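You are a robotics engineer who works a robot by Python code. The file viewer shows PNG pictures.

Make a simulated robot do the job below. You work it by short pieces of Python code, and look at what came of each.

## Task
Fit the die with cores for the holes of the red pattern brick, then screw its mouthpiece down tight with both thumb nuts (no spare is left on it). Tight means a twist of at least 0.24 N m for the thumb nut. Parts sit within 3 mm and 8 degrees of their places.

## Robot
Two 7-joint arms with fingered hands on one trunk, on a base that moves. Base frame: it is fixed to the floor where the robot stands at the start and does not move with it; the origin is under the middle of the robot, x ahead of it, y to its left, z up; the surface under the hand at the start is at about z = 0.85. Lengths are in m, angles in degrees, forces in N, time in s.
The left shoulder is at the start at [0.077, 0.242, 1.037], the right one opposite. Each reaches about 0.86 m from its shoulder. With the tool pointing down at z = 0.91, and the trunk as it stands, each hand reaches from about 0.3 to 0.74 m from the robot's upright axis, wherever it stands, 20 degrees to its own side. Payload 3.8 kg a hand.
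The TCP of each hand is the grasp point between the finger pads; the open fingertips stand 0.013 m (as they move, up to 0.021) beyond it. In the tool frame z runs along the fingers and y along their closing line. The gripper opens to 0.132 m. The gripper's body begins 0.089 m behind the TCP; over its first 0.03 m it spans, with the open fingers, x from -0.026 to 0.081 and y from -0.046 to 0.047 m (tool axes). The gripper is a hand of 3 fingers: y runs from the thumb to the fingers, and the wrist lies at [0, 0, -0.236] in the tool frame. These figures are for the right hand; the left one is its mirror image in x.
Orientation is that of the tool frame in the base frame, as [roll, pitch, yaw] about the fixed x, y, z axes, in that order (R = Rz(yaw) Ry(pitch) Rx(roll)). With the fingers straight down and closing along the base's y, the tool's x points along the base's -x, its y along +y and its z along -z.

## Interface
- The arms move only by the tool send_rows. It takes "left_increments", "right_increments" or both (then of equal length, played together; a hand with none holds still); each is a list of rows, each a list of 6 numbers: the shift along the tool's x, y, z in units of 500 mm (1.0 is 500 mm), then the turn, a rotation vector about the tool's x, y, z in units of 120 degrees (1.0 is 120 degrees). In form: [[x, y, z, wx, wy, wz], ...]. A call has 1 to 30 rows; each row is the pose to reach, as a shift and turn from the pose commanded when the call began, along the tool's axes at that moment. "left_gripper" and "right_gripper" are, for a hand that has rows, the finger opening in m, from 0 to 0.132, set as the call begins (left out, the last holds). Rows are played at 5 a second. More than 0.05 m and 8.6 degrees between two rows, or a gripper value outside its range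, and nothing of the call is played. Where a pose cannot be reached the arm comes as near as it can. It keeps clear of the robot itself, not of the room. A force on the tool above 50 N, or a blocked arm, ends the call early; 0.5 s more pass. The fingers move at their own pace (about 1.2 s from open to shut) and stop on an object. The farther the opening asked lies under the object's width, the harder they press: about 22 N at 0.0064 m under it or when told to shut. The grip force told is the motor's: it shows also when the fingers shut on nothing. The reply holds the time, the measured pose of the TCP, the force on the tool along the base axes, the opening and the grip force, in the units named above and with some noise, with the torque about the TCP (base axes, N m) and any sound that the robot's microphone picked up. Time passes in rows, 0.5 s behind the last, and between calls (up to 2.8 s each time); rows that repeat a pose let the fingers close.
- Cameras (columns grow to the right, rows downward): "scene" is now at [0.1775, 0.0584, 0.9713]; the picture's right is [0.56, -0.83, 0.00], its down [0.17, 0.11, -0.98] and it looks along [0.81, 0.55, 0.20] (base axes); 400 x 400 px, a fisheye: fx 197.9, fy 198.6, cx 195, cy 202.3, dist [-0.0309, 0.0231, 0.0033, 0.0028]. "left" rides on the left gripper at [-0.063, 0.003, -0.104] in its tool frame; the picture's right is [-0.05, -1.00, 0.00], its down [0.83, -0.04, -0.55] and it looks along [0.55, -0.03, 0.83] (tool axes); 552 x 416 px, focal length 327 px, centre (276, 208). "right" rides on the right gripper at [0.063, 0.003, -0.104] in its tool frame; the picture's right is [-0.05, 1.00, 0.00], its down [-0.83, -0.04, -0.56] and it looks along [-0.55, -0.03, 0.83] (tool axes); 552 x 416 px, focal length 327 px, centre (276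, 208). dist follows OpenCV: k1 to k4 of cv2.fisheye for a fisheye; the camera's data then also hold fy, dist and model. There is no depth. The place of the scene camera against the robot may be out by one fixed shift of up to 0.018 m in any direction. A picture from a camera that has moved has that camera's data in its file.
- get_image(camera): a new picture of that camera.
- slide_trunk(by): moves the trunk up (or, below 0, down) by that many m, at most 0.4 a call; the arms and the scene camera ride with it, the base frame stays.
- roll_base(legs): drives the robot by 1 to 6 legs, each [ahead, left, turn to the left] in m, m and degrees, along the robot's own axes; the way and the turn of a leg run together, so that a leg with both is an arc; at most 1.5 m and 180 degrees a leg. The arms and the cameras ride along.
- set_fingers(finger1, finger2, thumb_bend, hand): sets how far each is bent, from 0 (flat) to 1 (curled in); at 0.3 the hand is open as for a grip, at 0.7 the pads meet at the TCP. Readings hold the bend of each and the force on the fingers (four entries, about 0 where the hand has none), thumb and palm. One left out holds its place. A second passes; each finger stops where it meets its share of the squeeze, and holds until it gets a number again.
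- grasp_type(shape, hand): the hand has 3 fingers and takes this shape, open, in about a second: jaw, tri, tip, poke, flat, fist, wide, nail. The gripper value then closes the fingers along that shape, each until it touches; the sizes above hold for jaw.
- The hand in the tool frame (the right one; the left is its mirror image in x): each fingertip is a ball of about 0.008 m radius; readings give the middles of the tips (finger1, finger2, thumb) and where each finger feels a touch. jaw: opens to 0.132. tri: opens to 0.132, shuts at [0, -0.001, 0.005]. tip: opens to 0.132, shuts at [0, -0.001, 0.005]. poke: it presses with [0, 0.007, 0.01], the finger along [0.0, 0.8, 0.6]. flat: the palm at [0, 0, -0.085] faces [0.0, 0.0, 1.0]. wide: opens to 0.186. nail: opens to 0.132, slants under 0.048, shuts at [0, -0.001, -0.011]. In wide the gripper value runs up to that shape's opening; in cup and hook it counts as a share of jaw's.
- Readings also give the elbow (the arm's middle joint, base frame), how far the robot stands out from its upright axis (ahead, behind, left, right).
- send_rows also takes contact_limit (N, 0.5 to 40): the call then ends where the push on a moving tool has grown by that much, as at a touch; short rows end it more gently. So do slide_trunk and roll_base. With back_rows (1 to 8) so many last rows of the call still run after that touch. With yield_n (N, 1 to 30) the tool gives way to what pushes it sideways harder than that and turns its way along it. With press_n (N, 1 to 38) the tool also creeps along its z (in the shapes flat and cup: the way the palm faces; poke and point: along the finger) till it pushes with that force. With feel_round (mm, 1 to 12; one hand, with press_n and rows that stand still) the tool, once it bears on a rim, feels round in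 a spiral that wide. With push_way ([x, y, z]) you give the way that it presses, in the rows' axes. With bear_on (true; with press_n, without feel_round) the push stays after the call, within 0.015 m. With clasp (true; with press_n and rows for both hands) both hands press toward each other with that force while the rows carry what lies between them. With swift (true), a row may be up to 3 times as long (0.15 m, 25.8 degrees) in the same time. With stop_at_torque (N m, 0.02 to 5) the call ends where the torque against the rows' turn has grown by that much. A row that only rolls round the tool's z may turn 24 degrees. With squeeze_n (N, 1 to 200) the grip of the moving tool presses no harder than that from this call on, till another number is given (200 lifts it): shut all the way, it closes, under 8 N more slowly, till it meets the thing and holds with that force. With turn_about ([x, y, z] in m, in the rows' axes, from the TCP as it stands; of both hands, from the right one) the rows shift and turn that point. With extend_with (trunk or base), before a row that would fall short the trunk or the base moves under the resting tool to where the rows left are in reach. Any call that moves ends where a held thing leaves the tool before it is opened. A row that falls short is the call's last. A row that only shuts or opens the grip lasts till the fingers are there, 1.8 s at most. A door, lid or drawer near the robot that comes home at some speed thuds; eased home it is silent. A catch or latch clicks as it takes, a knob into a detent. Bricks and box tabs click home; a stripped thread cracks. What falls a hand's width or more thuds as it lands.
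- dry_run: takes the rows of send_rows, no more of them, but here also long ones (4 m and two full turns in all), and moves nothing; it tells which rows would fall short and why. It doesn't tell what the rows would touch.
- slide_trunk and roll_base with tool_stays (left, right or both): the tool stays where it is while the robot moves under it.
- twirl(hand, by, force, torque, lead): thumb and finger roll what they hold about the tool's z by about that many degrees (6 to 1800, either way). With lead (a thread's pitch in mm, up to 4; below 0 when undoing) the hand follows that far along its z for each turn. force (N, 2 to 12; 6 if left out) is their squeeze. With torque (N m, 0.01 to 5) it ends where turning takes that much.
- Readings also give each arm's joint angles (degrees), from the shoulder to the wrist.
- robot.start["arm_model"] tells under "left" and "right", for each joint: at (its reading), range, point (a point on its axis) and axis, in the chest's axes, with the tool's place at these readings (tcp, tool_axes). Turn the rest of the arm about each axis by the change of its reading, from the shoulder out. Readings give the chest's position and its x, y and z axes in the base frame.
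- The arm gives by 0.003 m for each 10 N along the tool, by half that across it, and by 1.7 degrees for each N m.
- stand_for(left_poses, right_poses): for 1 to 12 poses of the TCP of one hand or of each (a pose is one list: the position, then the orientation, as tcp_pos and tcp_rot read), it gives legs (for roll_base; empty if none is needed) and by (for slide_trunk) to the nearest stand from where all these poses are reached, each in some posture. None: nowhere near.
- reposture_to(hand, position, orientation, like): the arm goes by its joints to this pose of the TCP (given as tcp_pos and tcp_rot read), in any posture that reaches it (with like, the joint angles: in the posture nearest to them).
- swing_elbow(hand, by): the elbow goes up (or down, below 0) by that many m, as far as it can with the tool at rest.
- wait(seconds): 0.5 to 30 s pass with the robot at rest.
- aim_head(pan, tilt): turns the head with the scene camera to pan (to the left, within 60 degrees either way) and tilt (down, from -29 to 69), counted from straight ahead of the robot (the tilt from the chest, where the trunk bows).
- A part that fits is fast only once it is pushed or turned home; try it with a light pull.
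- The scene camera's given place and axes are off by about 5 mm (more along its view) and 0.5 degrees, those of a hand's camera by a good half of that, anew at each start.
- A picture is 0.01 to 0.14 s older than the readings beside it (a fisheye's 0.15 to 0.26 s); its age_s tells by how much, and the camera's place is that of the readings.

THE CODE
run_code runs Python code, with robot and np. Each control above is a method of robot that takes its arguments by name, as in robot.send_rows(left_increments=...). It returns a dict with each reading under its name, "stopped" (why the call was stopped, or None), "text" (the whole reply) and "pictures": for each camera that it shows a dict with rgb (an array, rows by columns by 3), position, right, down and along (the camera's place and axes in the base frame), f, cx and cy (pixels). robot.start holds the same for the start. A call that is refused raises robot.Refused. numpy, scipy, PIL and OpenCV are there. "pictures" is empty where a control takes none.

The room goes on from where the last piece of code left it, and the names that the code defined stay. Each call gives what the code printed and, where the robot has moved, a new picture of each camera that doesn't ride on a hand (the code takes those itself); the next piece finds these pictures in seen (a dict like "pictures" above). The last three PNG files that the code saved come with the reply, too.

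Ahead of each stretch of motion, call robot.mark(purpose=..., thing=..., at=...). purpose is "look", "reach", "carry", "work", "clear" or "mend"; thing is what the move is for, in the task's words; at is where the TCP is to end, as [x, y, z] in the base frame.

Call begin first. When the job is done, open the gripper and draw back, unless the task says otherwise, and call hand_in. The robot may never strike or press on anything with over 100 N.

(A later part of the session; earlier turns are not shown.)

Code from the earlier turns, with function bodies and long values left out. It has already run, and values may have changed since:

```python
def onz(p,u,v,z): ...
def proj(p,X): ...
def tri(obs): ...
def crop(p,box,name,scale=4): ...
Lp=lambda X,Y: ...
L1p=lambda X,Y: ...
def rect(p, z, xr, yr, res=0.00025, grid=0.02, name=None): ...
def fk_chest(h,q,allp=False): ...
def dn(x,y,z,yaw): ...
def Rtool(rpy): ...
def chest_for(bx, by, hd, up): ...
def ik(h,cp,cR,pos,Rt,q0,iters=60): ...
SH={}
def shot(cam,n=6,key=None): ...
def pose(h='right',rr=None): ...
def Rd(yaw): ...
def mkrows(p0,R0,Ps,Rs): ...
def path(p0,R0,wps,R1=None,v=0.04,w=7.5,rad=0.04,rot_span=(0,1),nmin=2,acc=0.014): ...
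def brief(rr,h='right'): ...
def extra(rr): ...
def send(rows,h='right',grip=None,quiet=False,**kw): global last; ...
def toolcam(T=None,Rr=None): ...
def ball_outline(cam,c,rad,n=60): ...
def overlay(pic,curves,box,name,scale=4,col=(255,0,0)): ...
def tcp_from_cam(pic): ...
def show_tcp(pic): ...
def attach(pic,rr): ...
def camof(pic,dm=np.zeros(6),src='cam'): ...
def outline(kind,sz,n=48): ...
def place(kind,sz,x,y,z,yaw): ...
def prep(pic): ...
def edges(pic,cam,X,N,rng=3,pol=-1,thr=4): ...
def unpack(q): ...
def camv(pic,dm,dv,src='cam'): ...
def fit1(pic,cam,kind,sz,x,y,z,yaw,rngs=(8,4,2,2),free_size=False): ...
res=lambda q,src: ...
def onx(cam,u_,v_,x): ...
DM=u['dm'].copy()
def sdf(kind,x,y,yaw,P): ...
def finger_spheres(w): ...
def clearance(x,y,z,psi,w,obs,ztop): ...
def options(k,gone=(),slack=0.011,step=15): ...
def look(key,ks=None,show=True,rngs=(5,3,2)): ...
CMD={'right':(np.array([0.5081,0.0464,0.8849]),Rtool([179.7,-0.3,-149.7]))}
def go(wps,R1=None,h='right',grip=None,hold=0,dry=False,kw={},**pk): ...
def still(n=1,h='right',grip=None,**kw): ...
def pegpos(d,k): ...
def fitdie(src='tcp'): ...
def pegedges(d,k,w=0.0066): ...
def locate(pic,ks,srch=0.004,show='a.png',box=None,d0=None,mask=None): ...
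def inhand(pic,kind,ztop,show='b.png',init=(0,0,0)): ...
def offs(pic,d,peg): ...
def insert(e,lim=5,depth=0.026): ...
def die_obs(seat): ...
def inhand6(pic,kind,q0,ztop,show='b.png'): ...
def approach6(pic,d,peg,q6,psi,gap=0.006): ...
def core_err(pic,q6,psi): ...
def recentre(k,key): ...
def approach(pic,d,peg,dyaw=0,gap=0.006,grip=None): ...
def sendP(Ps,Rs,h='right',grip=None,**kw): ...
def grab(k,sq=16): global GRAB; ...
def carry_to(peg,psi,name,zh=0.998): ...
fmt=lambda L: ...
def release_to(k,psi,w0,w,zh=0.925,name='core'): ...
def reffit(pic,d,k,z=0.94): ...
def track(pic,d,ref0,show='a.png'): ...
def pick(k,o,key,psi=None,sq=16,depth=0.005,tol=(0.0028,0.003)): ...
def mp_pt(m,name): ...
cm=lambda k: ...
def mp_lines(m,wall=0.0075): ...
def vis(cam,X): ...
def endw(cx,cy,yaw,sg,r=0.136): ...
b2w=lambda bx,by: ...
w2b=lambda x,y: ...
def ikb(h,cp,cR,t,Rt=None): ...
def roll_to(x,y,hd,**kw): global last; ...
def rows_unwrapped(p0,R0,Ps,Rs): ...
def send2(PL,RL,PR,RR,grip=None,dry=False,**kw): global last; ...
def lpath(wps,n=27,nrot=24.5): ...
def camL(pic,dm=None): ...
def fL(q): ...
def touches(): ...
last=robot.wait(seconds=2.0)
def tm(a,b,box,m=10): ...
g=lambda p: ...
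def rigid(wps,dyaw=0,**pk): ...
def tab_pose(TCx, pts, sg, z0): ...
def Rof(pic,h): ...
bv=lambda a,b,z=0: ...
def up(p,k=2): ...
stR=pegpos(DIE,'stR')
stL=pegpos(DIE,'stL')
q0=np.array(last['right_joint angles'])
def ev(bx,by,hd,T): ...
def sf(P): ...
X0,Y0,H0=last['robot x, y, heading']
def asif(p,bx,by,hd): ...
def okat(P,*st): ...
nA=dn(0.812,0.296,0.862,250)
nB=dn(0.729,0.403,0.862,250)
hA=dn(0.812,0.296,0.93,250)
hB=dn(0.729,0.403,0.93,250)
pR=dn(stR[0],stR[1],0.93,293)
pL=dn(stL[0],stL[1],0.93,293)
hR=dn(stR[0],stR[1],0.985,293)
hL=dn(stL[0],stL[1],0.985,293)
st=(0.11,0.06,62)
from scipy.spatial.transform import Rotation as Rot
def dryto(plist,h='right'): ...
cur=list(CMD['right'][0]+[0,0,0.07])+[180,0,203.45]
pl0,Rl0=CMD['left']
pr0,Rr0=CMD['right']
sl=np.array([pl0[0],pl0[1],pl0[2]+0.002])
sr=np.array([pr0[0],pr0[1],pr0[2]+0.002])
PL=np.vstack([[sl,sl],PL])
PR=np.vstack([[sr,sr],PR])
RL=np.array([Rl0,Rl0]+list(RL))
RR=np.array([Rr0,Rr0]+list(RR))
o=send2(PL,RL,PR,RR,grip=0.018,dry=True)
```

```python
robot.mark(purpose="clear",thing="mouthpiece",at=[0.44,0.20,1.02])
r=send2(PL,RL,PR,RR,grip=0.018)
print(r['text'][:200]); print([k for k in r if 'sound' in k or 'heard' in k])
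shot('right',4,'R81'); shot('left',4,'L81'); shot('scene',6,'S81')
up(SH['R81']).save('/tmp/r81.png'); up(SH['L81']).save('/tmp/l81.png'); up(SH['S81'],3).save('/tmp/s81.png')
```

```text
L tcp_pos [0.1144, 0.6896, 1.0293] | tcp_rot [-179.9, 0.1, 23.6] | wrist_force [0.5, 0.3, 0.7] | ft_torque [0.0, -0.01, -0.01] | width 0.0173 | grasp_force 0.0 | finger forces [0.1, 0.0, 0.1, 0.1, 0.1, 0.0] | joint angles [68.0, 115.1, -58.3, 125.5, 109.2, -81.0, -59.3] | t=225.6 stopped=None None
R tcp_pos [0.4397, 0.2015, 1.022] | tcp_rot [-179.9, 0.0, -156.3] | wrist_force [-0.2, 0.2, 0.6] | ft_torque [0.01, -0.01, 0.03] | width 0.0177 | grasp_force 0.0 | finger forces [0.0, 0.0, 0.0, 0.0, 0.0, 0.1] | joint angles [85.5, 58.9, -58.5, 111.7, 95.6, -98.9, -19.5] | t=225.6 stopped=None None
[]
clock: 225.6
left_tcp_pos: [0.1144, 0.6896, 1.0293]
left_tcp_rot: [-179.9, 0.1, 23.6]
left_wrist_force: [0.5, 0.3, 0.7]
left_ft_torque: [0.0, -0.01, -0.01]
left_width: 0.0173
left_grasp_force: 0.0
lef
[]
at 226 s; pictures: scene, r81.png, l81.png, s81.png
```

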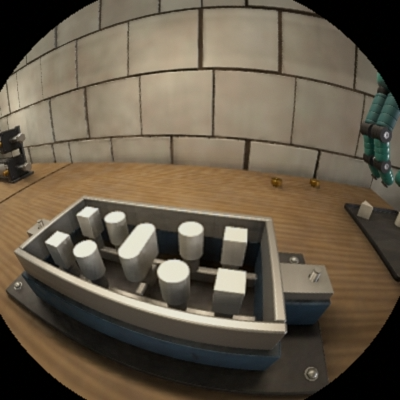

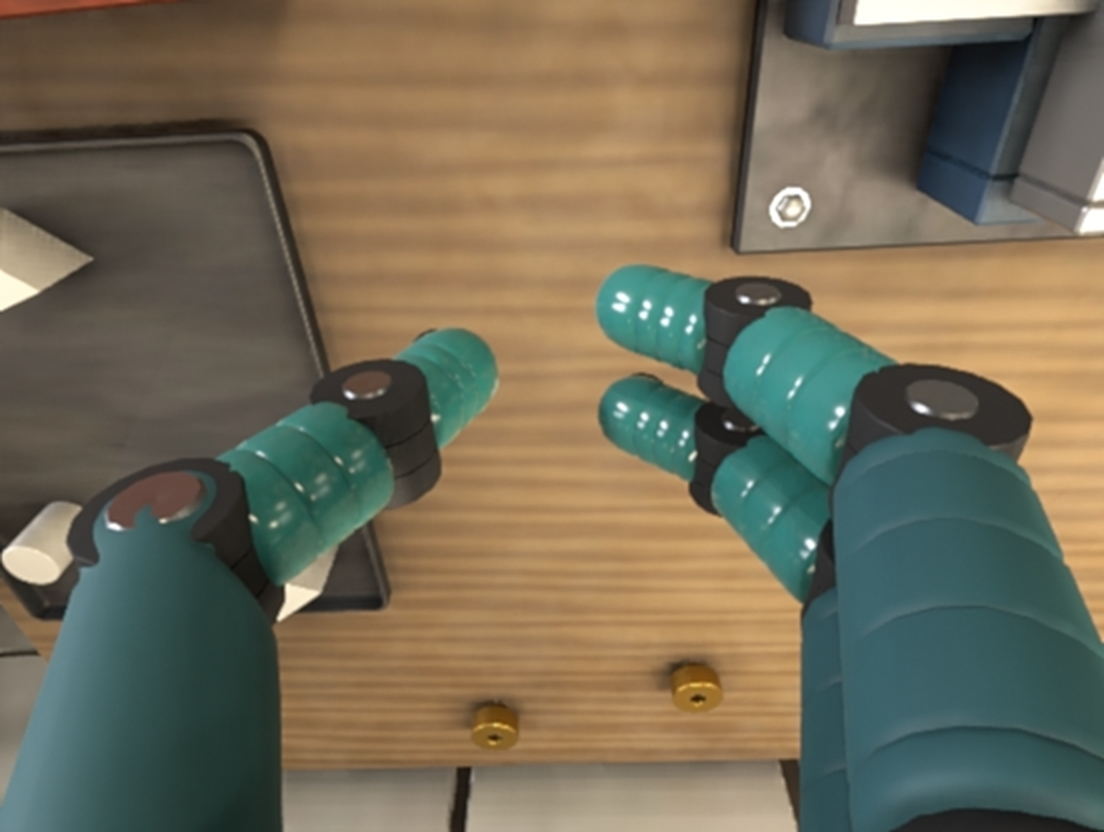

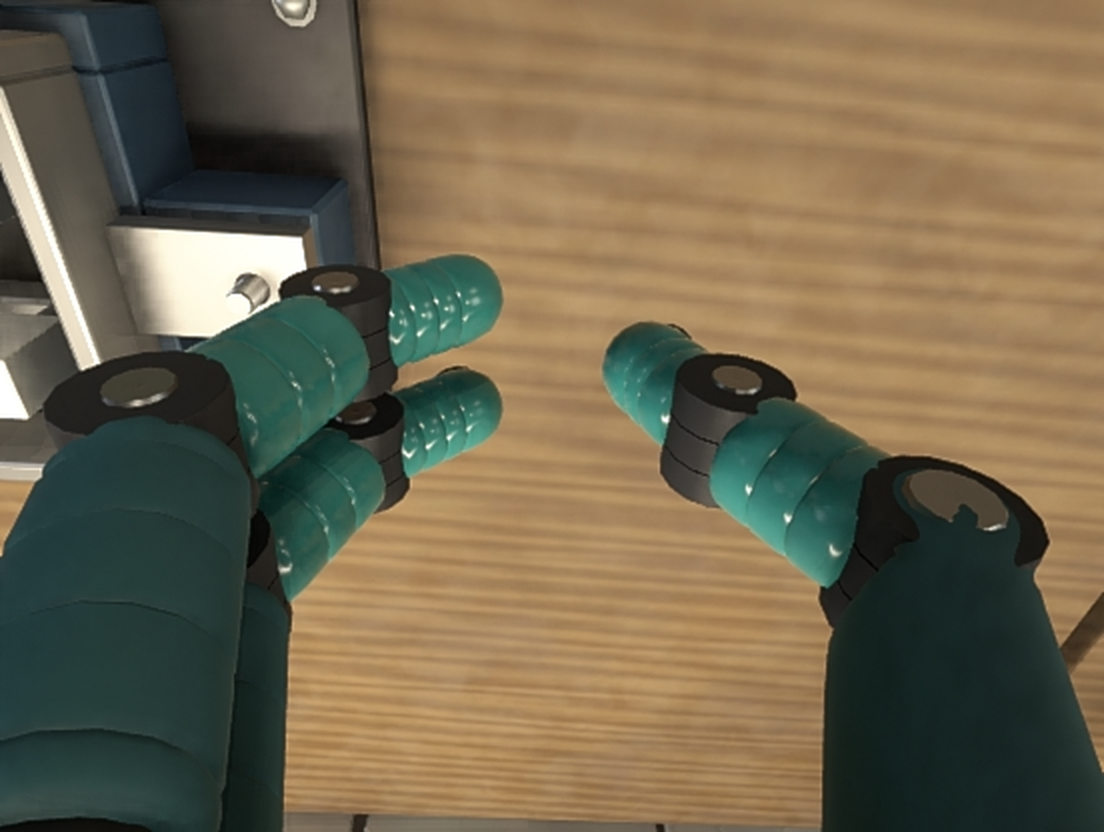

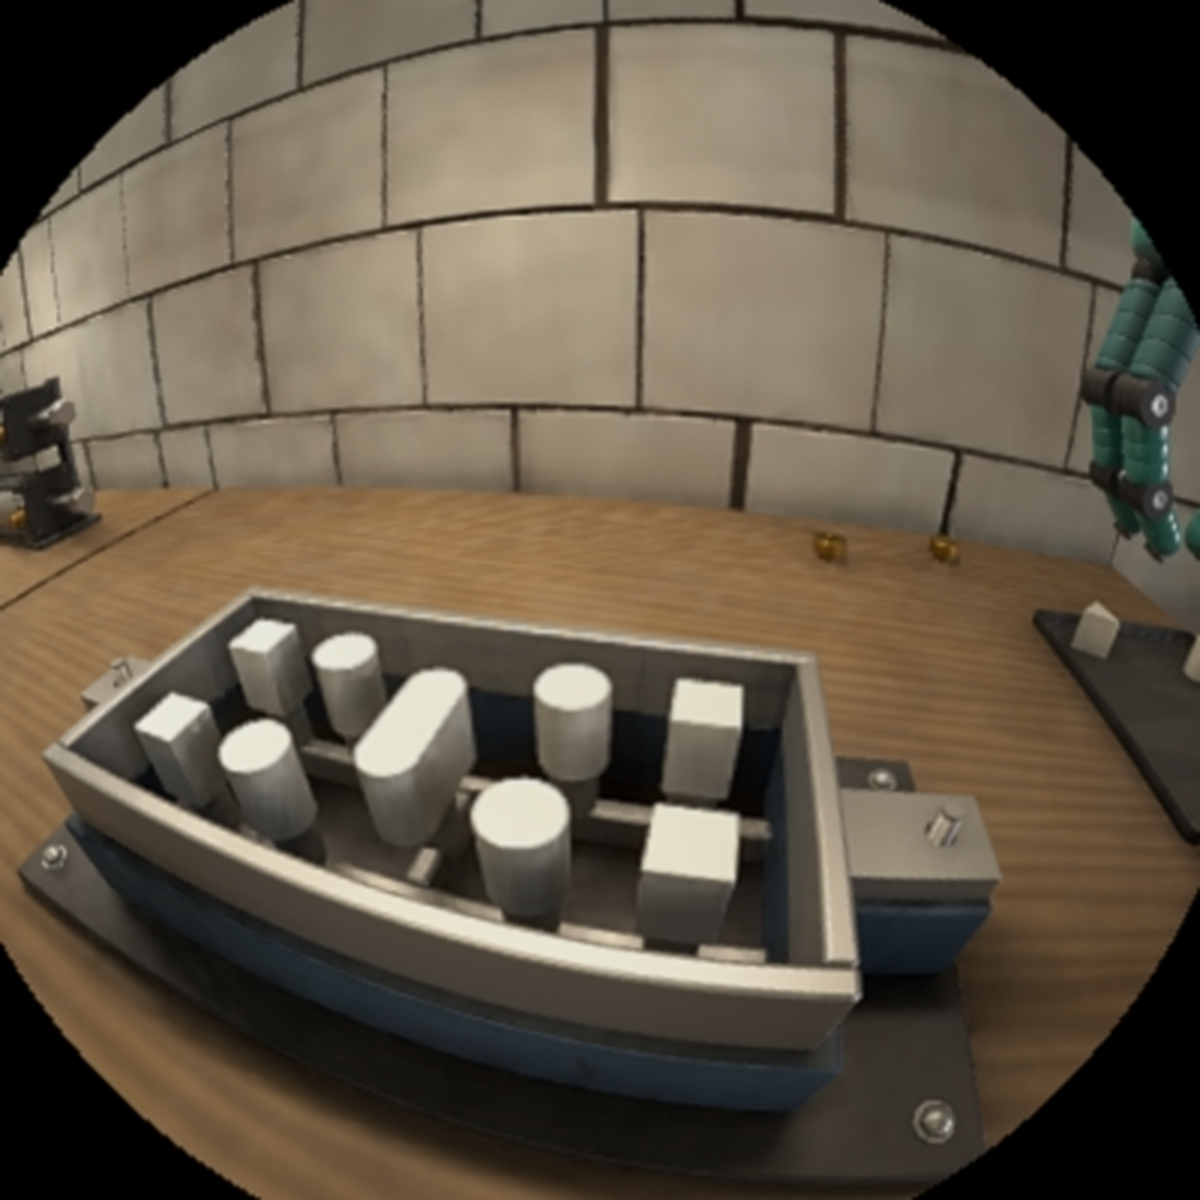

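```python
print(SH['R81'].keys(), SH['R60'].keys())
if 'tp' not in SH['R81']: attach(SH['R81'],last)
crop(SH['R81'],(227,345,267,380),'/tmp/na.png',scale=20)
crop(SH['R81'],(328,325,368,360),'/tmp/nb.png',scale=20)
c81=camof(SH['R81'],DM,'tcp'); c60=camof(SH['R60'],DM,'tcp'); c62=camof(SH['R62'],DM,'tcp')
for nm,o in [('A',[(c60,397/2,745/2),(c62,381/2,822/2),(c81,494/2,738/2)]),('B',[(c60,730/2,660/2),(c62,748/2,740/2),(c81,698/2,698/2)])]:
    try: print(nm,tri(o))
    except Exception as e: print(e)
    for z in (0.864,0.868,0.872):
        print(z,[np.round(onz(c,u-0.25,v-0.25,z)[:2],4) for c,u,v in o])
```

```text
dict_keys(['position', 'right', 'down', 'along', 'f', 'cx', 'cy', 'age_s', 'rgb', 'cam', 'sd']) dict_keys(['position', 'right', 'down', 'along', 'f', 'cx', 'cy', 'age_s', 'rgb', 'cam', 'sd', 'tp', 'tR'])
A (array([0.8086, 0.2952, 0.8721]), [array([-1.2, -0.2]), array([1.3, 0. ]), array([0. , 0.1])])
0.864 [array([0.8232, 0.2966]), array([0.8271, 0.2948]), array([0.8216, 0.2983])]
0.868 [array([0.8159, 0.2963]), array([0.818 , 0.2944]), array([0.8149, 0.2965])]
0.872 [array([0.8086, 0.296 ]), array([0.8089, 0.294 ]), array([0.8081, 0.2947])]
B (array([0.7171, 0.4065, 0.8714]), [array([-1.3,  0.1]), array([ 1.9, -0.3]), array([-0.3,  0.1])])
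0.864 [array([0.7254, 0.4129]), array([0.7287, 0.4125]), array([0.7262, 0.4127])]
0.868 [array([0.7205, 0.4097]), array([0.7226, 0.4085]), array([0.7209, 0.4092])]
0.872 [array([0.7157, 0.4065]), array([0.7166, 0.4045]), array([0.7156, 0.4056])]
at 226 s; pictures: na.png, nb.png
```

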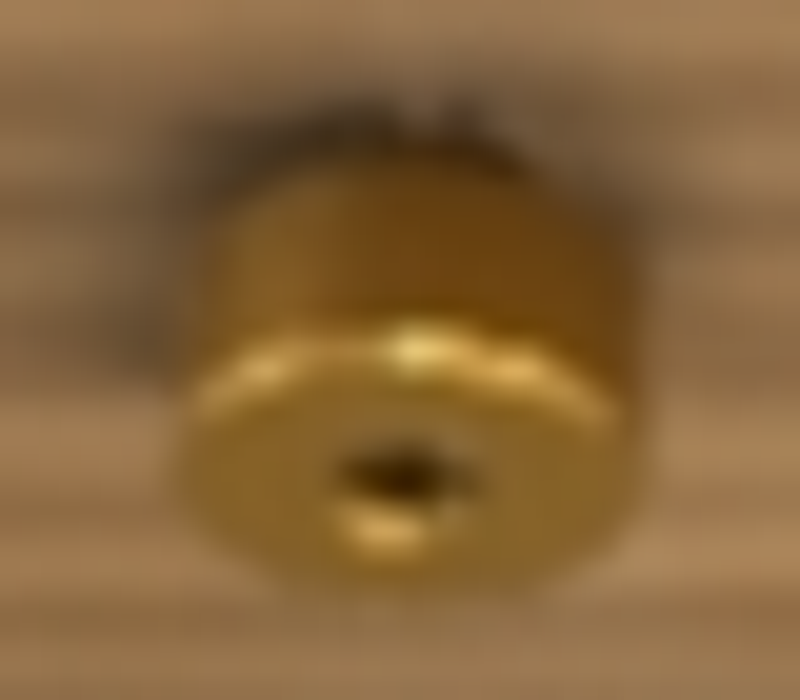

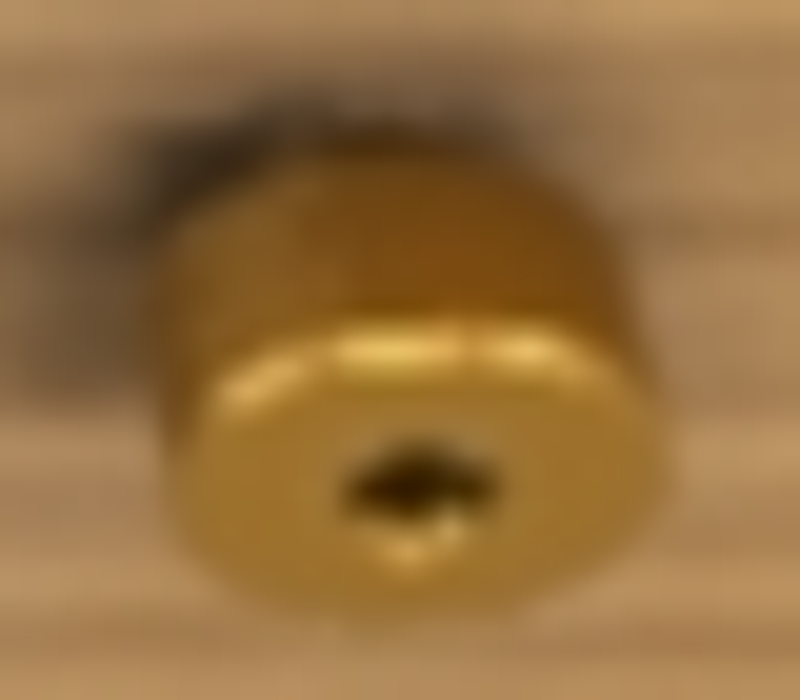

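```python
NA=np.array([0.809,0.295]); NB=np.array([0.717,0.406])
q0=np.array(last['right_joint angles'])
nA=dn(*NA,0.866,250); nB=dn(*NB,0.866,250)
for st in [(0.11,0.08,55),(0.11,0.07,56),(0.11,0.06,56),(0.105,0.06,58),(0.11,0.06,54),(0.10,0.05,60),(0.10,0.06,58)]:
    x,y=b2w(st[0],st[1])[:2]; c=chest_for(x,y,st[2],1.0); s=''
    for nm,p in [('A',nA),('B',nB),('pR',pR),('hR',hR),('pL',pL),('hL',hL)]:
        q,e,m=ik('right',c[0],c[1],np.array(p[:3]),Rd(p[5]),q0,iters=120)
        s+=' %s: j4=%.0f m%.0f%s'%(nm,q[3],m.min(),'!' if e>1e-3 else '')
    print(st,s)
print(last['text'][-420:])
```

```text
(0.11, 0.08, 55)  A: j4=37 m29 B: j4=44 m29 pR: j4=140 m4 hR: j4=140 m4 pL: j4=37 m17 hL: j4=37 m19
(0.11, 0.07, 56)  A: j4=39 m30 B: j4=45 m29 pR: j4=139 m5 hR: j4=139 m5 pL: j4=32 m15 hL: j4=32 m17
(0.11, 0.06, 56)  A: j4=38 m29 B: j4=42 m29 pR: j4=137 m7 hR: j4=137 m7 pL: j4=15 m7 hL: j4=16 m9
(0.105, 0.06, 58)  A: j4=39 m30 B: j4=44 m29 pR: j4=138 m6 hR: j4=138 m6 pL: j4=27 m14 hL: j4=27 m16
(0.11, 0.06, 54)  A: j4=32 m29 B: j4=37 m29 pR: j4=136 m8 hR: j4=136 m8 pL: j4=17 m6! hL: j4=17 m8!
(0.1, 0.05, 60)  A: j4=40 m30 B: j4=44 m29 pR: j4=138 m6 hR: j4=138 m6 pL: j4=20 m13 hL: j4=21 m15
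(0.1, 0.06, 58)  A: j4=36 m29 B: j4=41 m29 pR: j4=138 m6 hR: j4=138 m6 pL: j4=25 m14 hL: j4=25 m16
]
left joints allow a turn about the tool's z of: [110.0, -230.0]
right joints allow a turn about the tool's z of: [190.0, -150.0]
trunk travel left (down, up): [-0.477, 0.004]
robot x, y, heading: [-0.0026, 0.1842, 22.4]
stands out: [0.458, 0.28, 0.618, 0.492]
chest position: [-0.0137, 0.1811, 1.1814]
chest axes: [[0.9141, 0.3801, -0.1413], [-0.3839, 0.9234, 0.0], [0.1305, 0.0543, 0.99]]
head pan, tilt: [14.0, 28.0]
at 226 s; pictures: none, as the robot has not moved
```

```python
x,y=b2w(0.11,0.075)[:2]
robot.mark(purpose="reach",thing="thumb nut",at=[0.717,0.406,0.866])
roll_to(x,y,56)
print(last['stopped'], last['robot x, y, heading']); print(CMD)
attach(shot('right',4,'R82'),last); shot('scene',4,'S82')
up(SH['R82']).save('/tmp/r82.png'); up(SH['S82'],2).save('/tmp/s82.png')
```

```text
[0.0727, 0.113, 56.6] None []
tcp_pos [-0.1118, 0.5947, 1.0291] | tcp_rot [-179.9, 0.1, 57.8] | wrist_force [0.8, -0.5, 0.2] | ft_torque [0.01, 0.0, -0.02] | width 0.0173 | grasp_force 0.0 | finger forces [0.1, 0.0, 0.0, 0.1, 0.0, 0.1] | joint angles [68.0, 115.1, -58.4, 125.5, 109.1, -80.9, -59.2] | t=227.8 stopped=None
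tcp_pos [0.4319, 0.3719, 1.0215] | tcp_rot [-180.0, 0.1, -122.4] | wrist_force [-0.1, 0.6, 0.1] | ft_torque [-0.01, -0.03, 0.01] | width 0.0177 | grasp_force 0.0 | finger forces [0.1, 0.0, 0.1, 0.0, 0.1, 0.1] | joint angles [85.5, 58.9, -58.4, 111.7, 95.7, -98.9, -19.5] | t=227.8 stopped=None
None [0.0727, 0.113, 56.6]
{'right': (array([0.4319, 0.3719, 1.0215]), array([[-0.5358, -0.8443,  0.0009],
       [-0.8443,  0.5358,  0.0015],
       [-0.0017, -0.    , -1.    ]])), 'left': (array([-0.1118,  0.5947,  1.0291]), array([[ 0.5329,  0.8462, -0.0024],
       [ 0.8462, -0.5329, -0.0005],
       [-0.0017, -0.0017, -1.    ]]))}
at 228 s; pictures: scene, r82.png, s82.png
```

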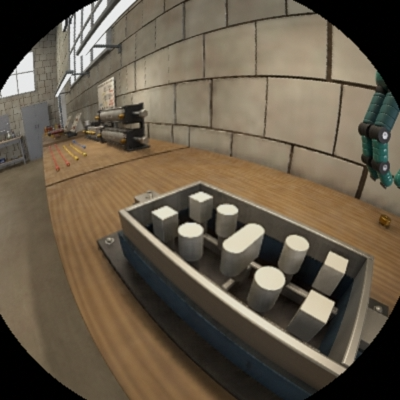

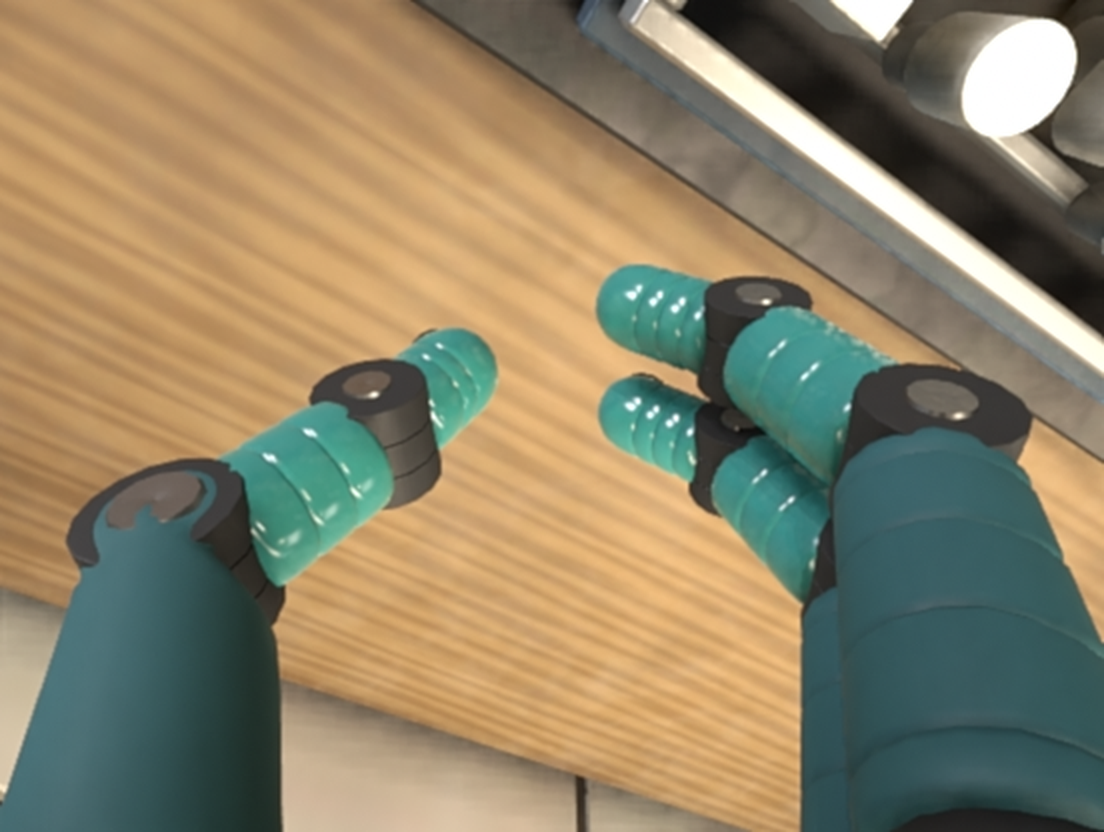

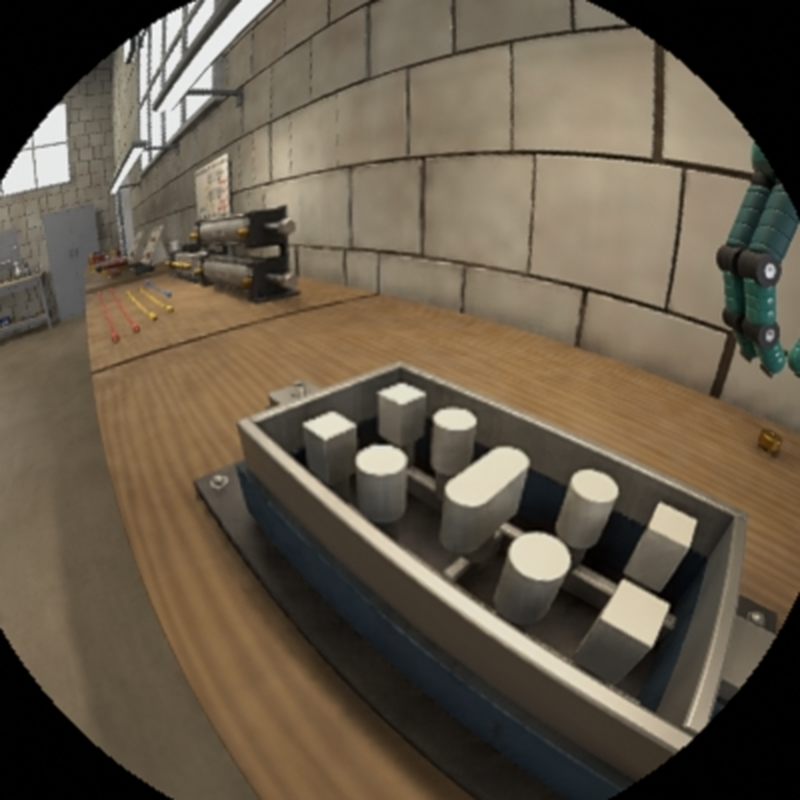

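```python
robot.mark(purpose="reach",thing="thumb nut",at=[0.809,0.295,0.87])
o=go([[0.76,0.305,0.975],[0.809,0.295,0.915]],Rd(245),dry=True,v=0.045)
print(o if not isinstance(o,dict) else o['text'])
last=robot.grasp_type(shape='tip',hand='right'); print(last['text'])
```

```text
12 every row is in reach
right fingertips at the last pose, as now bent (base frame): [[0.789, 0.291, 0.911], [0.799, 0.313, 0.911], [0.826, 0.287, 0.912]]
None
clock: 228.7
left_tcp_pos: [-0.1106, 0.5936, 1.0289]
left_tcp_rot: [-179.9, 0.1, 57.8]
left_wrist_force: [1.0, -0.1, 0.2]
left_ft_torque: [0.01, 0.0, -0.03]
left_width: 0.0173
left_grasp_force: 0.1
left_shape: jaw
left_bend: [0.64, 0.64, 0.65]
left_finger forces: [0.0, 0.0, 0.0, 0.0, 0.1, 0.0]
left_fingertips: [[-0.0117, 0.0171, 0.0053], [0.0116, 0.0167, 0.0053], [-0.0001, -0.0184, 0.0038]]
left_joint angles: [68.0, 115.1, -58.3, 125.5, 109.1, -80.9, -59.2]
left_elbow: [-0.3593, 0.4384, 1.3036]
right_tcp_pos: [0.4323, 0.3715, 1.0218]
right_tcp_rot: [-179.9, 0.0, -122.4]
right_wrist_force: [1.1, -0.3, 0.4]
right_ft_torque: [-0.02, 0.0, 0.0]
right_width: 0.1233
right_grasp_force: 0.1
right_shape: tip
right_bend: [0.31, 0.31, 0.33]
right_finger forces: [0.0, 0.1, 0.0, 0.0, 0.0, 0.0]
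right_fingertips: [[0.0118, 0.072, 0.0058], [-0.0123, 0.0723, 0.0055], [-0.0005, -0.0714, 0.0051]]
right_joint angles: [85.5, 59.0, -58.4, 111.7, 95.7, -98.9, -19.5]
right_elbow: [0.5915, 0.1227, 1.2088]
trunk travel left (down, up): [-0.478, 0.004]
robot x, y, heading: [0.073, 0.1129, 56.6]
stands out: [0.458, 0.28, 0.618, 0.492]
chest position: [0.0668, 0.1018, 1.1808]
chest axes: [[0.5437, 0.8273, -0.1412], [-0.8357, 0.5492, 0.0], [0.0775, 0.118, 0.99]]
head pan, tilt: [14.0, 28.0]
at 229 s; pictures: scene
```

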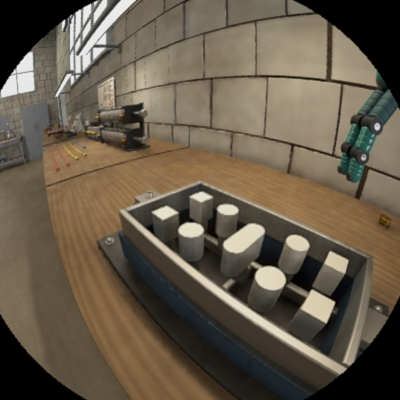

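```python
r=go([[0.76,0.305,0.975],[0.809,0.295,0.915]],Rd(245),grip=0.046,v=0.045)
print(last['right_fingertips'], last['right_bend'])
attach(shot('right',6,'R83'),last)
up(SH['R83']).save('/tmp/r83.png')
```

```text
tcp_pos [0.8099, 0.2957, 0.9156] | tcp_rot [180.0, 0.1, -115.0] | wrist_force [-0.8, 0.1, 0.1] | ft_torque [0.01, -0.01, -0.02] | width 0.0449 | grasp_force 0.0 | finger forces [0.0, 0.0, 0.1, 0.0, 0.0, 0.0] | joint angles [73.0, 63.1, -58.8, 43.5, 86.2, -87.6, -103.2] | t=231.7 stopped=None
right joints allow a turn about the tool's z of: [270.0, -60.0]
[[0.0119, 0.0301, 0.0052], [-0.0121, 0.031, 0.0053], [-0.0004, -0.0315, 0.0039]] [0.56, 0.56, 0.56]
at 232 s; pictures: scene, r83.png
```

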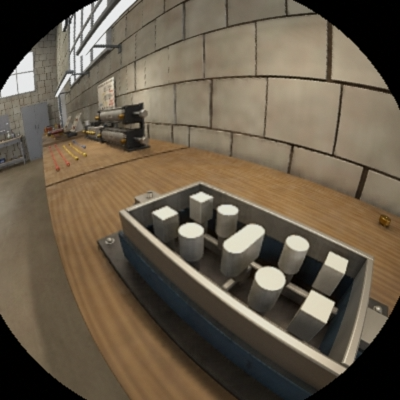

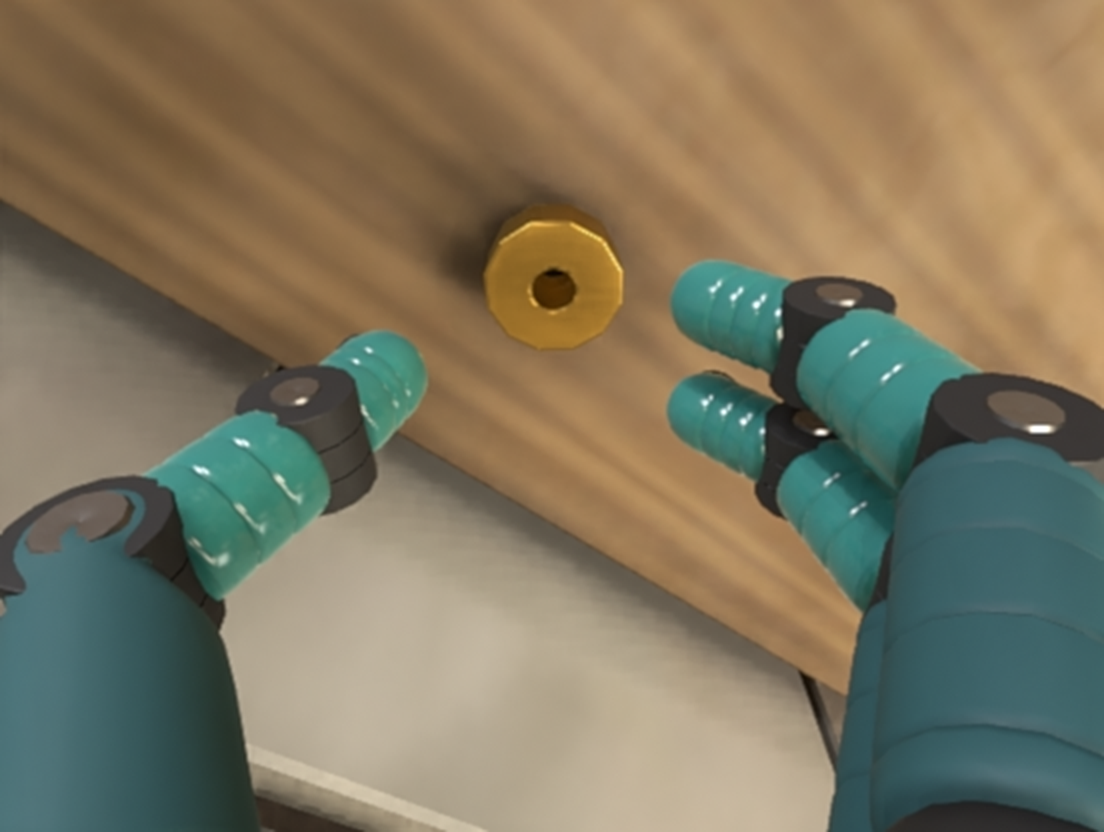

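```python
c83=camof(SH['R83'],DM,'tcp')
for u,v in [(0,200),(850,695)]:
    P=onz(c83,u/2,v/2,0.85); print('wall',np.round(P,4),np.round(w2b(P[0],P[1]),4))
print('nut bench',w2b(*NA))
crop(SH['R83'],(232,92,322,182),'/tmp/na.png',scale=10)
for z in (0.868,0.870,0.872):
    o=fit1(SH['R83'],c83,'r',[0.027],0.809,0.295,z,0,free_size=True); print(z,o)
print(tri([(c60,397/2,745/2),(c81,247.0,369.2),(c83,553/2-0.25,288/2-0.25)]))
```

```text
[-0.7683,  0.6401],
       [-0.6813,  0.732 ],
       [-0.5854,  0.8107],
       [-0.4826,  0.8759],
       [-0.3744,  0.9273],
       [-0.2624,  0.965 ],
       [-0.1479,  0.989 ],
       [-0.032 ,  0.9995],
       [ 0.0843,  0.9964],
       [ 0.1998,  0.9798],
       [ 0.3134,  0.9496],
       [ 0.4239,  0.9057],
       [ 0.53  ,  0.848 ],
       [ 0.6301,  0.7765],
       [ 0.7223,  0.6916],
       [ 0.8048,  0.5936],
       [ 0.8753,  0.4835],
       [ 0.9319,  0.3627],
       [ 0.9724,  0.2332],
       [ 0.9952,  0.0975],
       [ 0.9991, -0.0415],
       [ 0.9836, -0.1806],
       [ 0.9487, -0.3163],
       [ 0.8953, -0.4454],
       [ 0.825 , -0.5651],
       [ 0.7397, -0.673 ],
       [ 0.6415, -0.7671],
       [ 0.5327, -0.8463],
       [ 0.4156, -0.9095],
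       [ 0.2924, -0.9563],
       [ 0.1649, -0.9863],
       [ 0.0352, -0.9994],
       [-0.095 , -0.9955],
       [-0.224 , -0.9746],
       [-0.3498, -0.9368],
       [-0.4705, -0.8824],
       [-0.5842, -0.8116],
       [-0.6884, -0.7253],
       [-0.781 , -0.6245],
       [-0.8597, -0.5108],
       [-0.9224, -0.3863],
       [-0.9673, -0.2537],
       [-0.9932, -0.1161],
       [-0.9997,  0.0233],
       [-0.9869,  0.1611],
       [-0.9558,  0.2941],
       [-0.9077,  0.4197]]), array([ True,  True,  True,  True,  True,  True,  True,  True,  True,  True,  True,  True,  True,  True,  True,  True,  True,  True, False, False,
        True,  True, False,  True,  True,  True,  True,  True,  True,  True,  True,  True,  True,  True,  True,  True,  True,  True,  True,  True,
        True,  True,  True, False,  True,  True,  True,  True])))
0.87 (array([ 0.81  ,  0.2959, -0.    ,  1.2288]), np.float64(0.45563023433660393), (array([[248.2078, 158.4193],
       [250.7286, 161.6638],
       [253.2674, 164.9495],
       [256.2812, 167.8795],
       [260.0922, 169.6912],
       [263.9268, 171.3089],
       [267.7467, 173.0745],
       [271.888 , 173.8506],
       [276.0986, 173.7294],
       [280.2613, 173.7279],
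       [284.5039, 173.7213],
       [288.5373, 172.4663],
       [292.2115, 170.4194],
       [295.8593, 168.4828],
       [299.5285, 166.4779],
       [302.6188, 163.6715],
       [304.9804, 160.2439],
       [307.2052, 156.7865],
       [309.6033, 153.3198],
       [311.2202, 149.3868],
       [311.3375, 145.1087],
       [311.4062, 140.8927],
       [311.4809, 136.5744],
       [309.8082, 132.5415],
       [307.6109, 128.8122],
       [305.4141, 125.1194],
       [303.1594, 121.2973],
       [299.7777, 118.3439],
       [295.787 , 116.2011],
       [291.8165, 114.0878],
       [287.7381, 111.9306],
       [283.2558, 110.6084],
       [278.5504, 110.9016],
       [273.9318, 110.8958],
       [269.1666, 110.721 ],
       [264.3717, 111.3214],
       [260.2995, 113.8256],
       [256.3445, 116.2783],
       [252.4251, 118.8131],
       [249.0709, 122.0241],
       [247.4169, 126.3745],
       [245.0375, 130.1141],
       [243.1531, 134.1428],
       [242.0253, 138.4365],
       [242.7819, 142.8202],
       [243.4423, 147.0021],
       [244.8445, 150.9381],
       [245.7009, 155.0561]]), array([[-0.8448,  0.5351],
       [-0.7686,  0.6398],
       [-0.6814,  0.7319],
       [-0.5854,  0.8107],
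       [-0.4825,  0.8759],
       [-0.3743,  0.9273],
       [-0.2623,  0.965 ],
       [-0.1478,  0.989 ],
       [-0.0319,  0.9995],
       [ 0.0842,  0.9965],
       [ 0.1995,  0.9799],
       [ 0.3129,  0.9498],
       [ 0.4233,  0.906 ],
       [ 0.5292,  0.8485],
       [ 0.6291,  0.7773],
       [ 0.7213,  0.6927],
       [ 0.8037,  0.595 ],
       [ 0.8744,  0.4852],
       [ 0.9312,  0.3646],
       [ 0.9719,  0.2352],
       [ 0.995 ,  0.0995],
       [ 0.9992, -0.0396],
       [ 0.9839, -0.1788],
       [ 0.9492, -0.3148],
       [ 0.8959, -0.4442],
       [ 0.8256, -0.5643],
       [ 0.7402, -0.6724],
       [ 0.6418, -0.7668],
       [ 0.5329, -0.8462],
       [ 0.4157, -0.9095],
       [ 0.2924, -0.9563],
       [ 0.1649, -0.9863],
       [ 0.0352, -0.9994],
       [-0.0949, -0.9955],
       [-0.2238, -0.9746],
       [-0.3494, -0.937 ],
       [-0.47  , -0.8827],
       [-0.5835, -0.8121],
       [-0.6877, -0.726 ],
       [-0.7803, -0.6255],
       [-0.859 , -0.512 ],
       [-0.9218, -0.3877],
       [-0.9669, -0.2552],
       [-0.9931, -0.1176],
       [-0.9998,  0.0219],
       [-0.9871,  0.1599],
       [-0.9561,  0.2931],
       [-0.908 ,  0.419 ]]), array([ True,  True,  True,  True,  True,  True,  True,  True,  True,  True,  True,  True,  True,  True,  True,  True,  True,  True,  True,  True,
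        True,  True,  True,  True,  True,  True,  True,  True,  True,  True,  True,  True,  True,  True,  True,  True,  True,  True,  True, False,
        True,  True,  True, False,  True,  True,  True,  True])))
0.872 (array([ 0.8096,  0.2952, -0.    ,  1.2137]), np.float64(0.4929943988747045), (array([[248.1012, 158.232 ],
       [250.569 , 161.4807],
       [253.132 , 164.7084],
       [256.0086, 167.783 ],
       [259.8386, 169.5581],
       [263.6712, 171.1693],
       [267.4786, 172.9683],
       [271.6035, 173.8622],
       [275.8299, 173.7272],
       [280.0062, 173.7266],
       [284.2591, 173.7055],
       [288.3427, 172.5684],
       [292.043 , 170.518 ],
       [295.7176, 168.5778],
       [299.3973, 166.5471],
       [302.5469, 163.7677],
       [304.9318, 160.3221],
       [307.1702, 156.8402],
       [309.5688, 153.3452],
       [311.2261, 149.3966],
       [311.3325, 145.0873],
       [311.4083, 140.8434],
       [311.4758, 136.4972],
       [309.7518, 132.4494],
       [307.5411, 128.6985],
       [305.3297, 124.984 ],
       [303.0519, 121.1453],
       [299.5989, 118.2314],
       [295.5851, 116.0854],
       [291.5889, 113.9772],
       [287.4926, 111.8082],
       [282.9675, 110.6061],
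       [278.2553, 110.9083],
       [273.6322, 110.9074],
       [268.8591, 110.7157],
       [264.1104, 111.4549],
       [260.0544, 113.954 ],
       [256.1287, 116.4149],
       [252.2253, 118.9319],
       [249.0564, 122.258 ],
       [247.3455, 126.505 ],
       [244.9817, 130.2026],
       [243.1367, 134.195 ],
       [242.0114, 138.4393],
       [242.7616, 142.7729],
       [243.4292, 146.9063],
       [244.8413, 150.7905],
       [245.5837, 154.9113]]), array([[-0.8441,  0.5362],
       [-0.7678,  0.6407],
       [-0.6807,  0.7326],
       [-0.5847,  0.8112],
       [-0.4819,  0.8762],
       [-0.3738,  0.9275],
       [-0.262 ,  0.9651],
       [-0.1476,  0.989 ],
       [-0.0319,  0.9995],
       [ 0.0841,  0.9965],
       [ 0.1993,  0.9799],
       [ 0.3126,  0.9499],
       [ 0.4229,  0.9062],
       [ 0.5288,  0.8488],
       [ 0.6287,  0.7777],
       [ 0.7209,  0.6931],
       [ 0.8034,  0.5955],
       [ 0.8741,  0.4857],
       [ 0.9309,  0.3653],
       [ 0.9718,  0.2359],
       [ 0.995 ,  0.1002],
       [ 0.9992, -0.0388],
       [ 0.984 , -0.1781],
       [ 0.9494, -0.3141],
       [ 0.8962, -0.4436],
       [ 0.826 , -0.5637],
       [ 0.7406, -0.6719],
       [ 0.6423, -0.7665],
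       [ 0.5334, -0.8459],
       [ 0.4161, -0.9093],
       [ 0.2927, -0.9562],
       [ 0.1651, -0.9863],
       [ 0.0352, -0.9994],
       [-0.0951, -0.9955],
       [-0.2241, -0.9746],
       [-0.3499, -0.9368],
       [-0.4706, -0.8823],
       [-0.5842, -0.8116],
       [-0.6885, -0.7253],
       [-0.7811, -0.6244],
       [-0.8598, -0.5107],
       [-0.9224, -0.3862],
       [-0.9673, -0.2535],
       [-0.9933, -0.1158],
       [-0.9997,  0.0237],
       [-0.9869,  0.1616],
       [-0.9556,  0.2947],
       [-0.9074,  0.4203]]), array([ True,  True,  True,  True,  True,  True,  True,  True,  True,  True,  True,  True,  True,  True,  True,  True,  True,  True,  True,  True,
        True,  True,  True,  True,  True,  True,  True,  True,  True,  True,  True,  True,  True,  True,  True,  True,  True,  True,  True,  True,
        True,  True,  True, False,  True,  True,  True,  True])))
(array([0.8102, 0.2958, 0.8712]), [array([-0.6, -0.2]), array([ 0.1, -0.1]), array([0.2, 1. ])])
at 232 s; pictures: na.png
```

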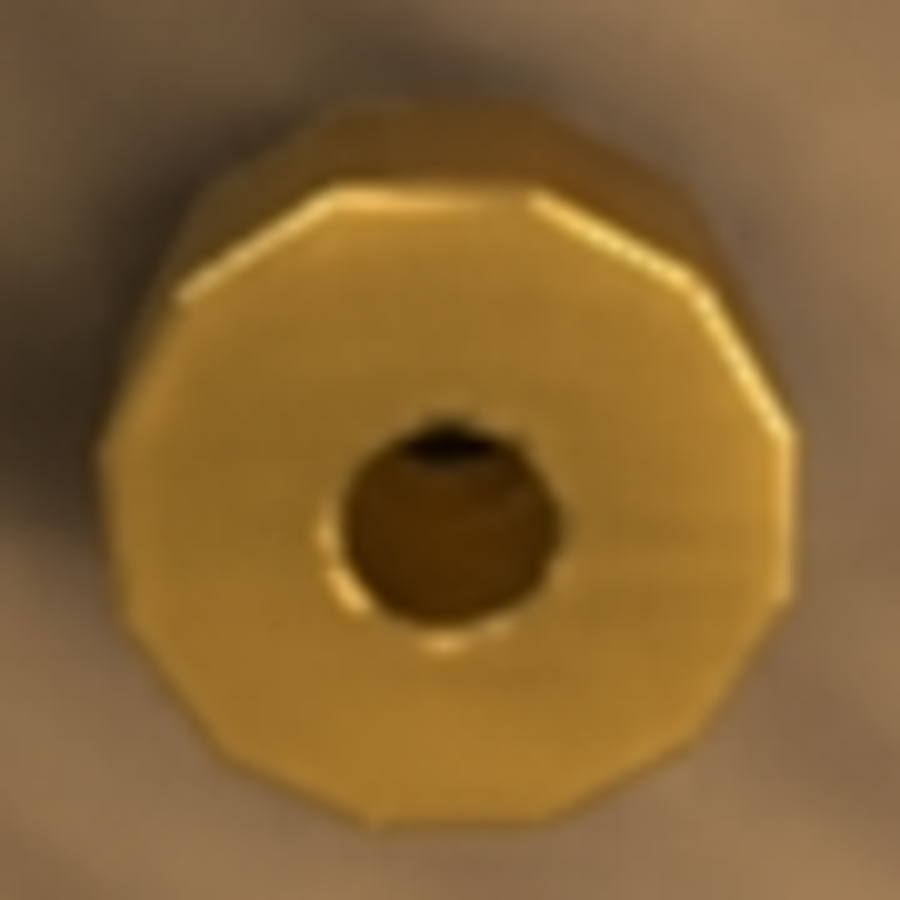

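```python
for u,v in [(0,200),(850,695)]:
    P=onz(c83,u/2,v/2,0.85); print('wall',np.round(P,4),np.round(w2b(P[0],P[1]),4))
print('nut bench',np.round(w2b(*NA),4))
o=fit1(SH['R83'],c83,'r',[0.033],0.8098,0.2955,0.871,0,free_size=True); print(o[0],o[1])
NA=o[0][:2].copy()
top=onz(c83,276,110.7,0.871); print(top, np.linalg.norm(top[:2]-NA))
for dz in (0.010,0.012,0.014,0.016,0.018,0.021): print(dz,np.round(proj(c83,top-[0,0,dz]),1))
# hole
hc=onz(c83,276.6,144.6,0.871); print('hole',hc, np.linalg.norm(onz(c83,266.3,144.3,0.871)-onz(c83,287.7,144.3,0.871)))
ht=onz(c83,276.3,154.5,0.871); 
for dz in (0.014,0.018,0.021,0.024): print('far wall bottom',dz,np.round(proj(c83,ht-[0,0,dz]),1))
print(pose('right'),CMD['right'][0])
```

```text
wall [0.9281 0.2156 0.85  ] [ 0.9373 -0.1715]
wall [0.7885 0.5322 0.85  ] [0.9351 0.1744]
nut bench [ 0.8596 -0.0513]
[0.8098 0.2955 0.     0.9998] 0.4929239541972589
[0.8027 0.2811 0.871 ] 0.016154651060734722
0.01 [[276.1 104.2]]
0.012 [[276.1 103. ]]
0.014 [[276.1 101.8]]
0.016 [[276.1 100.6]]
0.018 [[276.1  99.5]]
0.021 [[276.1  97.8]]
hole [0.8101 0.2958 0.871 ] 0.0103606125227335
far wall bottom 0.014 [[276.4 143.3]]
far wall bottom 0.018 [[276.4 140.3]]
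far wall bottom 0.021 [[276.4 138.2]]
far wall bottom 0.024 [[276.4 136.1]]
(array([0.8099, 0.2957, 0.9156]), array([[-0.4226, -0.9063,  0.0007],
       [-0.9063,  0.4226,  0.0016],
       [-0.0017,  0.    , -1.    ]])) [0.809 0.295 0.915]
at 232 s; pictures: none, as the robot has not moved
```

```python
r=go([[0.8102,0.2947,0.869]],Rd(245),v=0.012,acc=0.006,kw=dict(contact_limit=6))
attach(shot('right',4,'R84'),last)
c84=camof(SH['R84'],DM,'tcp')
o=fit1(SH['R84'],c84,'r',[0.033],NA[0],NA[1],0.871,0); print(o[0],o[1])
p,R=pose('right'); print('nut in tool',np.round(R.T@(np.array([o[0][0],o[0][1],0.871])-p),4))
up(SH['R84']).save('/tmp/r84.png')
```

```text
tcp_pos [0.8116, 0.2943, 0.8688] | tcp_rot [180.0, 0.1, -115.0] | wrist_force [-0.5, 0.3, -0.1] | ft_torque [-0.02, -0.02, 0.01] | width 0.0449 | grasp_force 0.1 | finger forces [0.1, 0.0, 0.0, 0.0, 0.1, 0.0] | joint angles [69.4, 60.0, -58.4, 40.2, 85.3, -83.2, -104.9] | t=234.0 stopped=None
right joints allow a turn about the tool's z of: [270.0, -60.0]
[0.8108 0.2962 0.     1.0001] 0.7916586539795564
nut in tool [-0.0014  0.0016 -0.0022]
at 234 s; pictures: scene, r84.png
```

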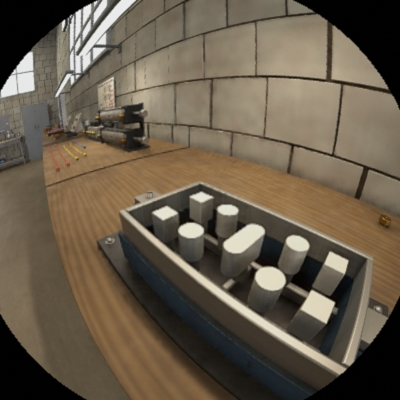

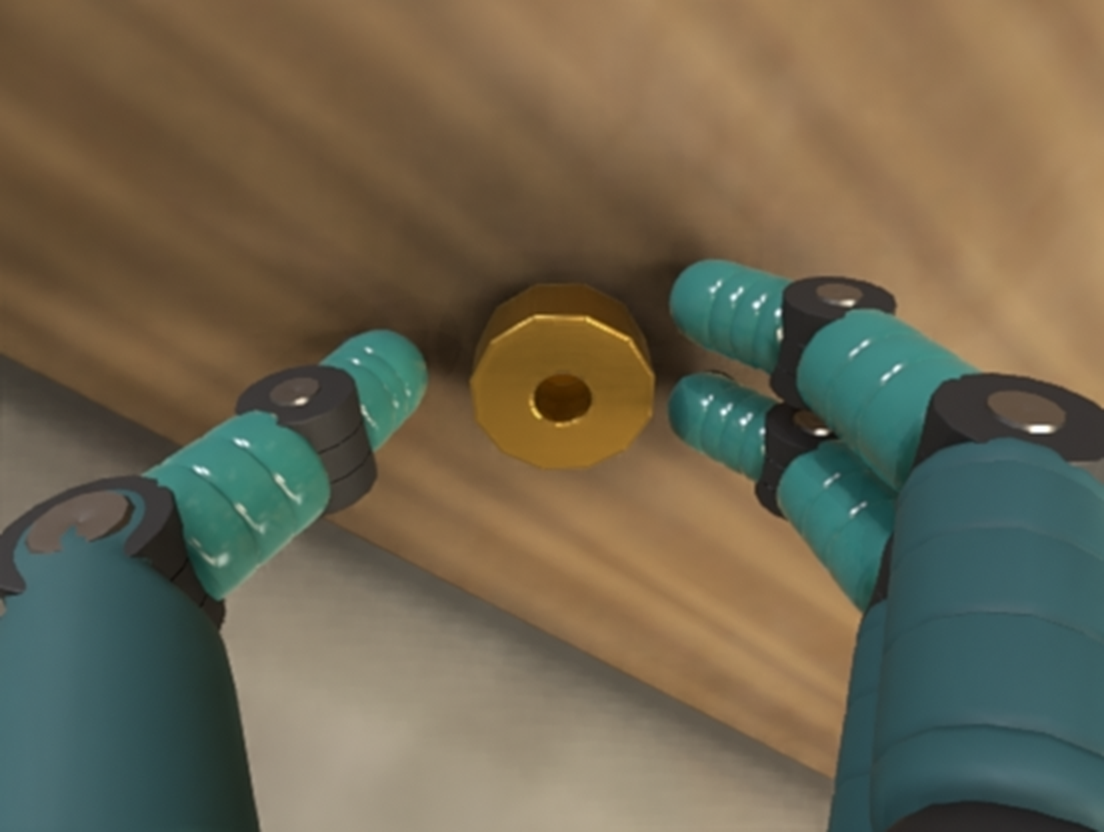

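```python
r=still(2,grip=0.024)
print(last['right_fingertips'], last.get('right_touch'), last['right_finger forces'])
attach(shot('right',4,'R85'),last)
def nut_in_tool(key,zt=-0.002,x0=0,y0=0.001,free=False):
    pic=SH[key]; c=camof(pic,DM,'tcp'); p,R=pic['tp'],pic['tR']
    P=p+R@np.array([x0,y0,zt])
    o=fit1(pic,c,'r',[0.033],P[0],P[1],P[2],0,free_size=free)
    return R.T@(np.array([o[0][0],o[0][1],P[2]])-p), o[0][3], o[1]
print(nut_in_tool('R85',pose('right')[0][2]-0.871,free=True))
up(SH['R85']).save('/tmp/r85.png')
```

```text
tcp_pos [0.8117, 0.2945, 0.869] | tcp_rot [180.0, 0.1, -115.0] | wrist_force [0.2, 0.5, -0.5] | ft_torque [-0.01, 0.0, -0.01] | width 0.0277 | grasp_force 11.2 | finger forces [5.6, 6.5, 0.0, 0.0, 10.9, 0.0] | joint angles [69.4, 60.0, -58.4, 40.2, 85.3, -83.2, -104.9] | t=235.3 stopped=None
right joints allow a turn about the tool's z of: [270.0, -60.0]
[[0.0123, 0.02, 0.0041], [-0.012, 0.0221, 0.0051], [-0.0001, -0.0198, 0.0035]] [[0.0093, 0.0149, 0.0036], [-0.0088, 0.018, 0.0045], [-0.0021, -0.0136, 0.0029]] [5.6, 6.5, 0.0, 0.0, 10.9, 0.0]
(array([-0.0016,  0.0018, -0.002 ]), np.float64(1.003199277349855), np.float64(0.6039204535462276))
at 235 s; pictures: scene, r85.png
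```

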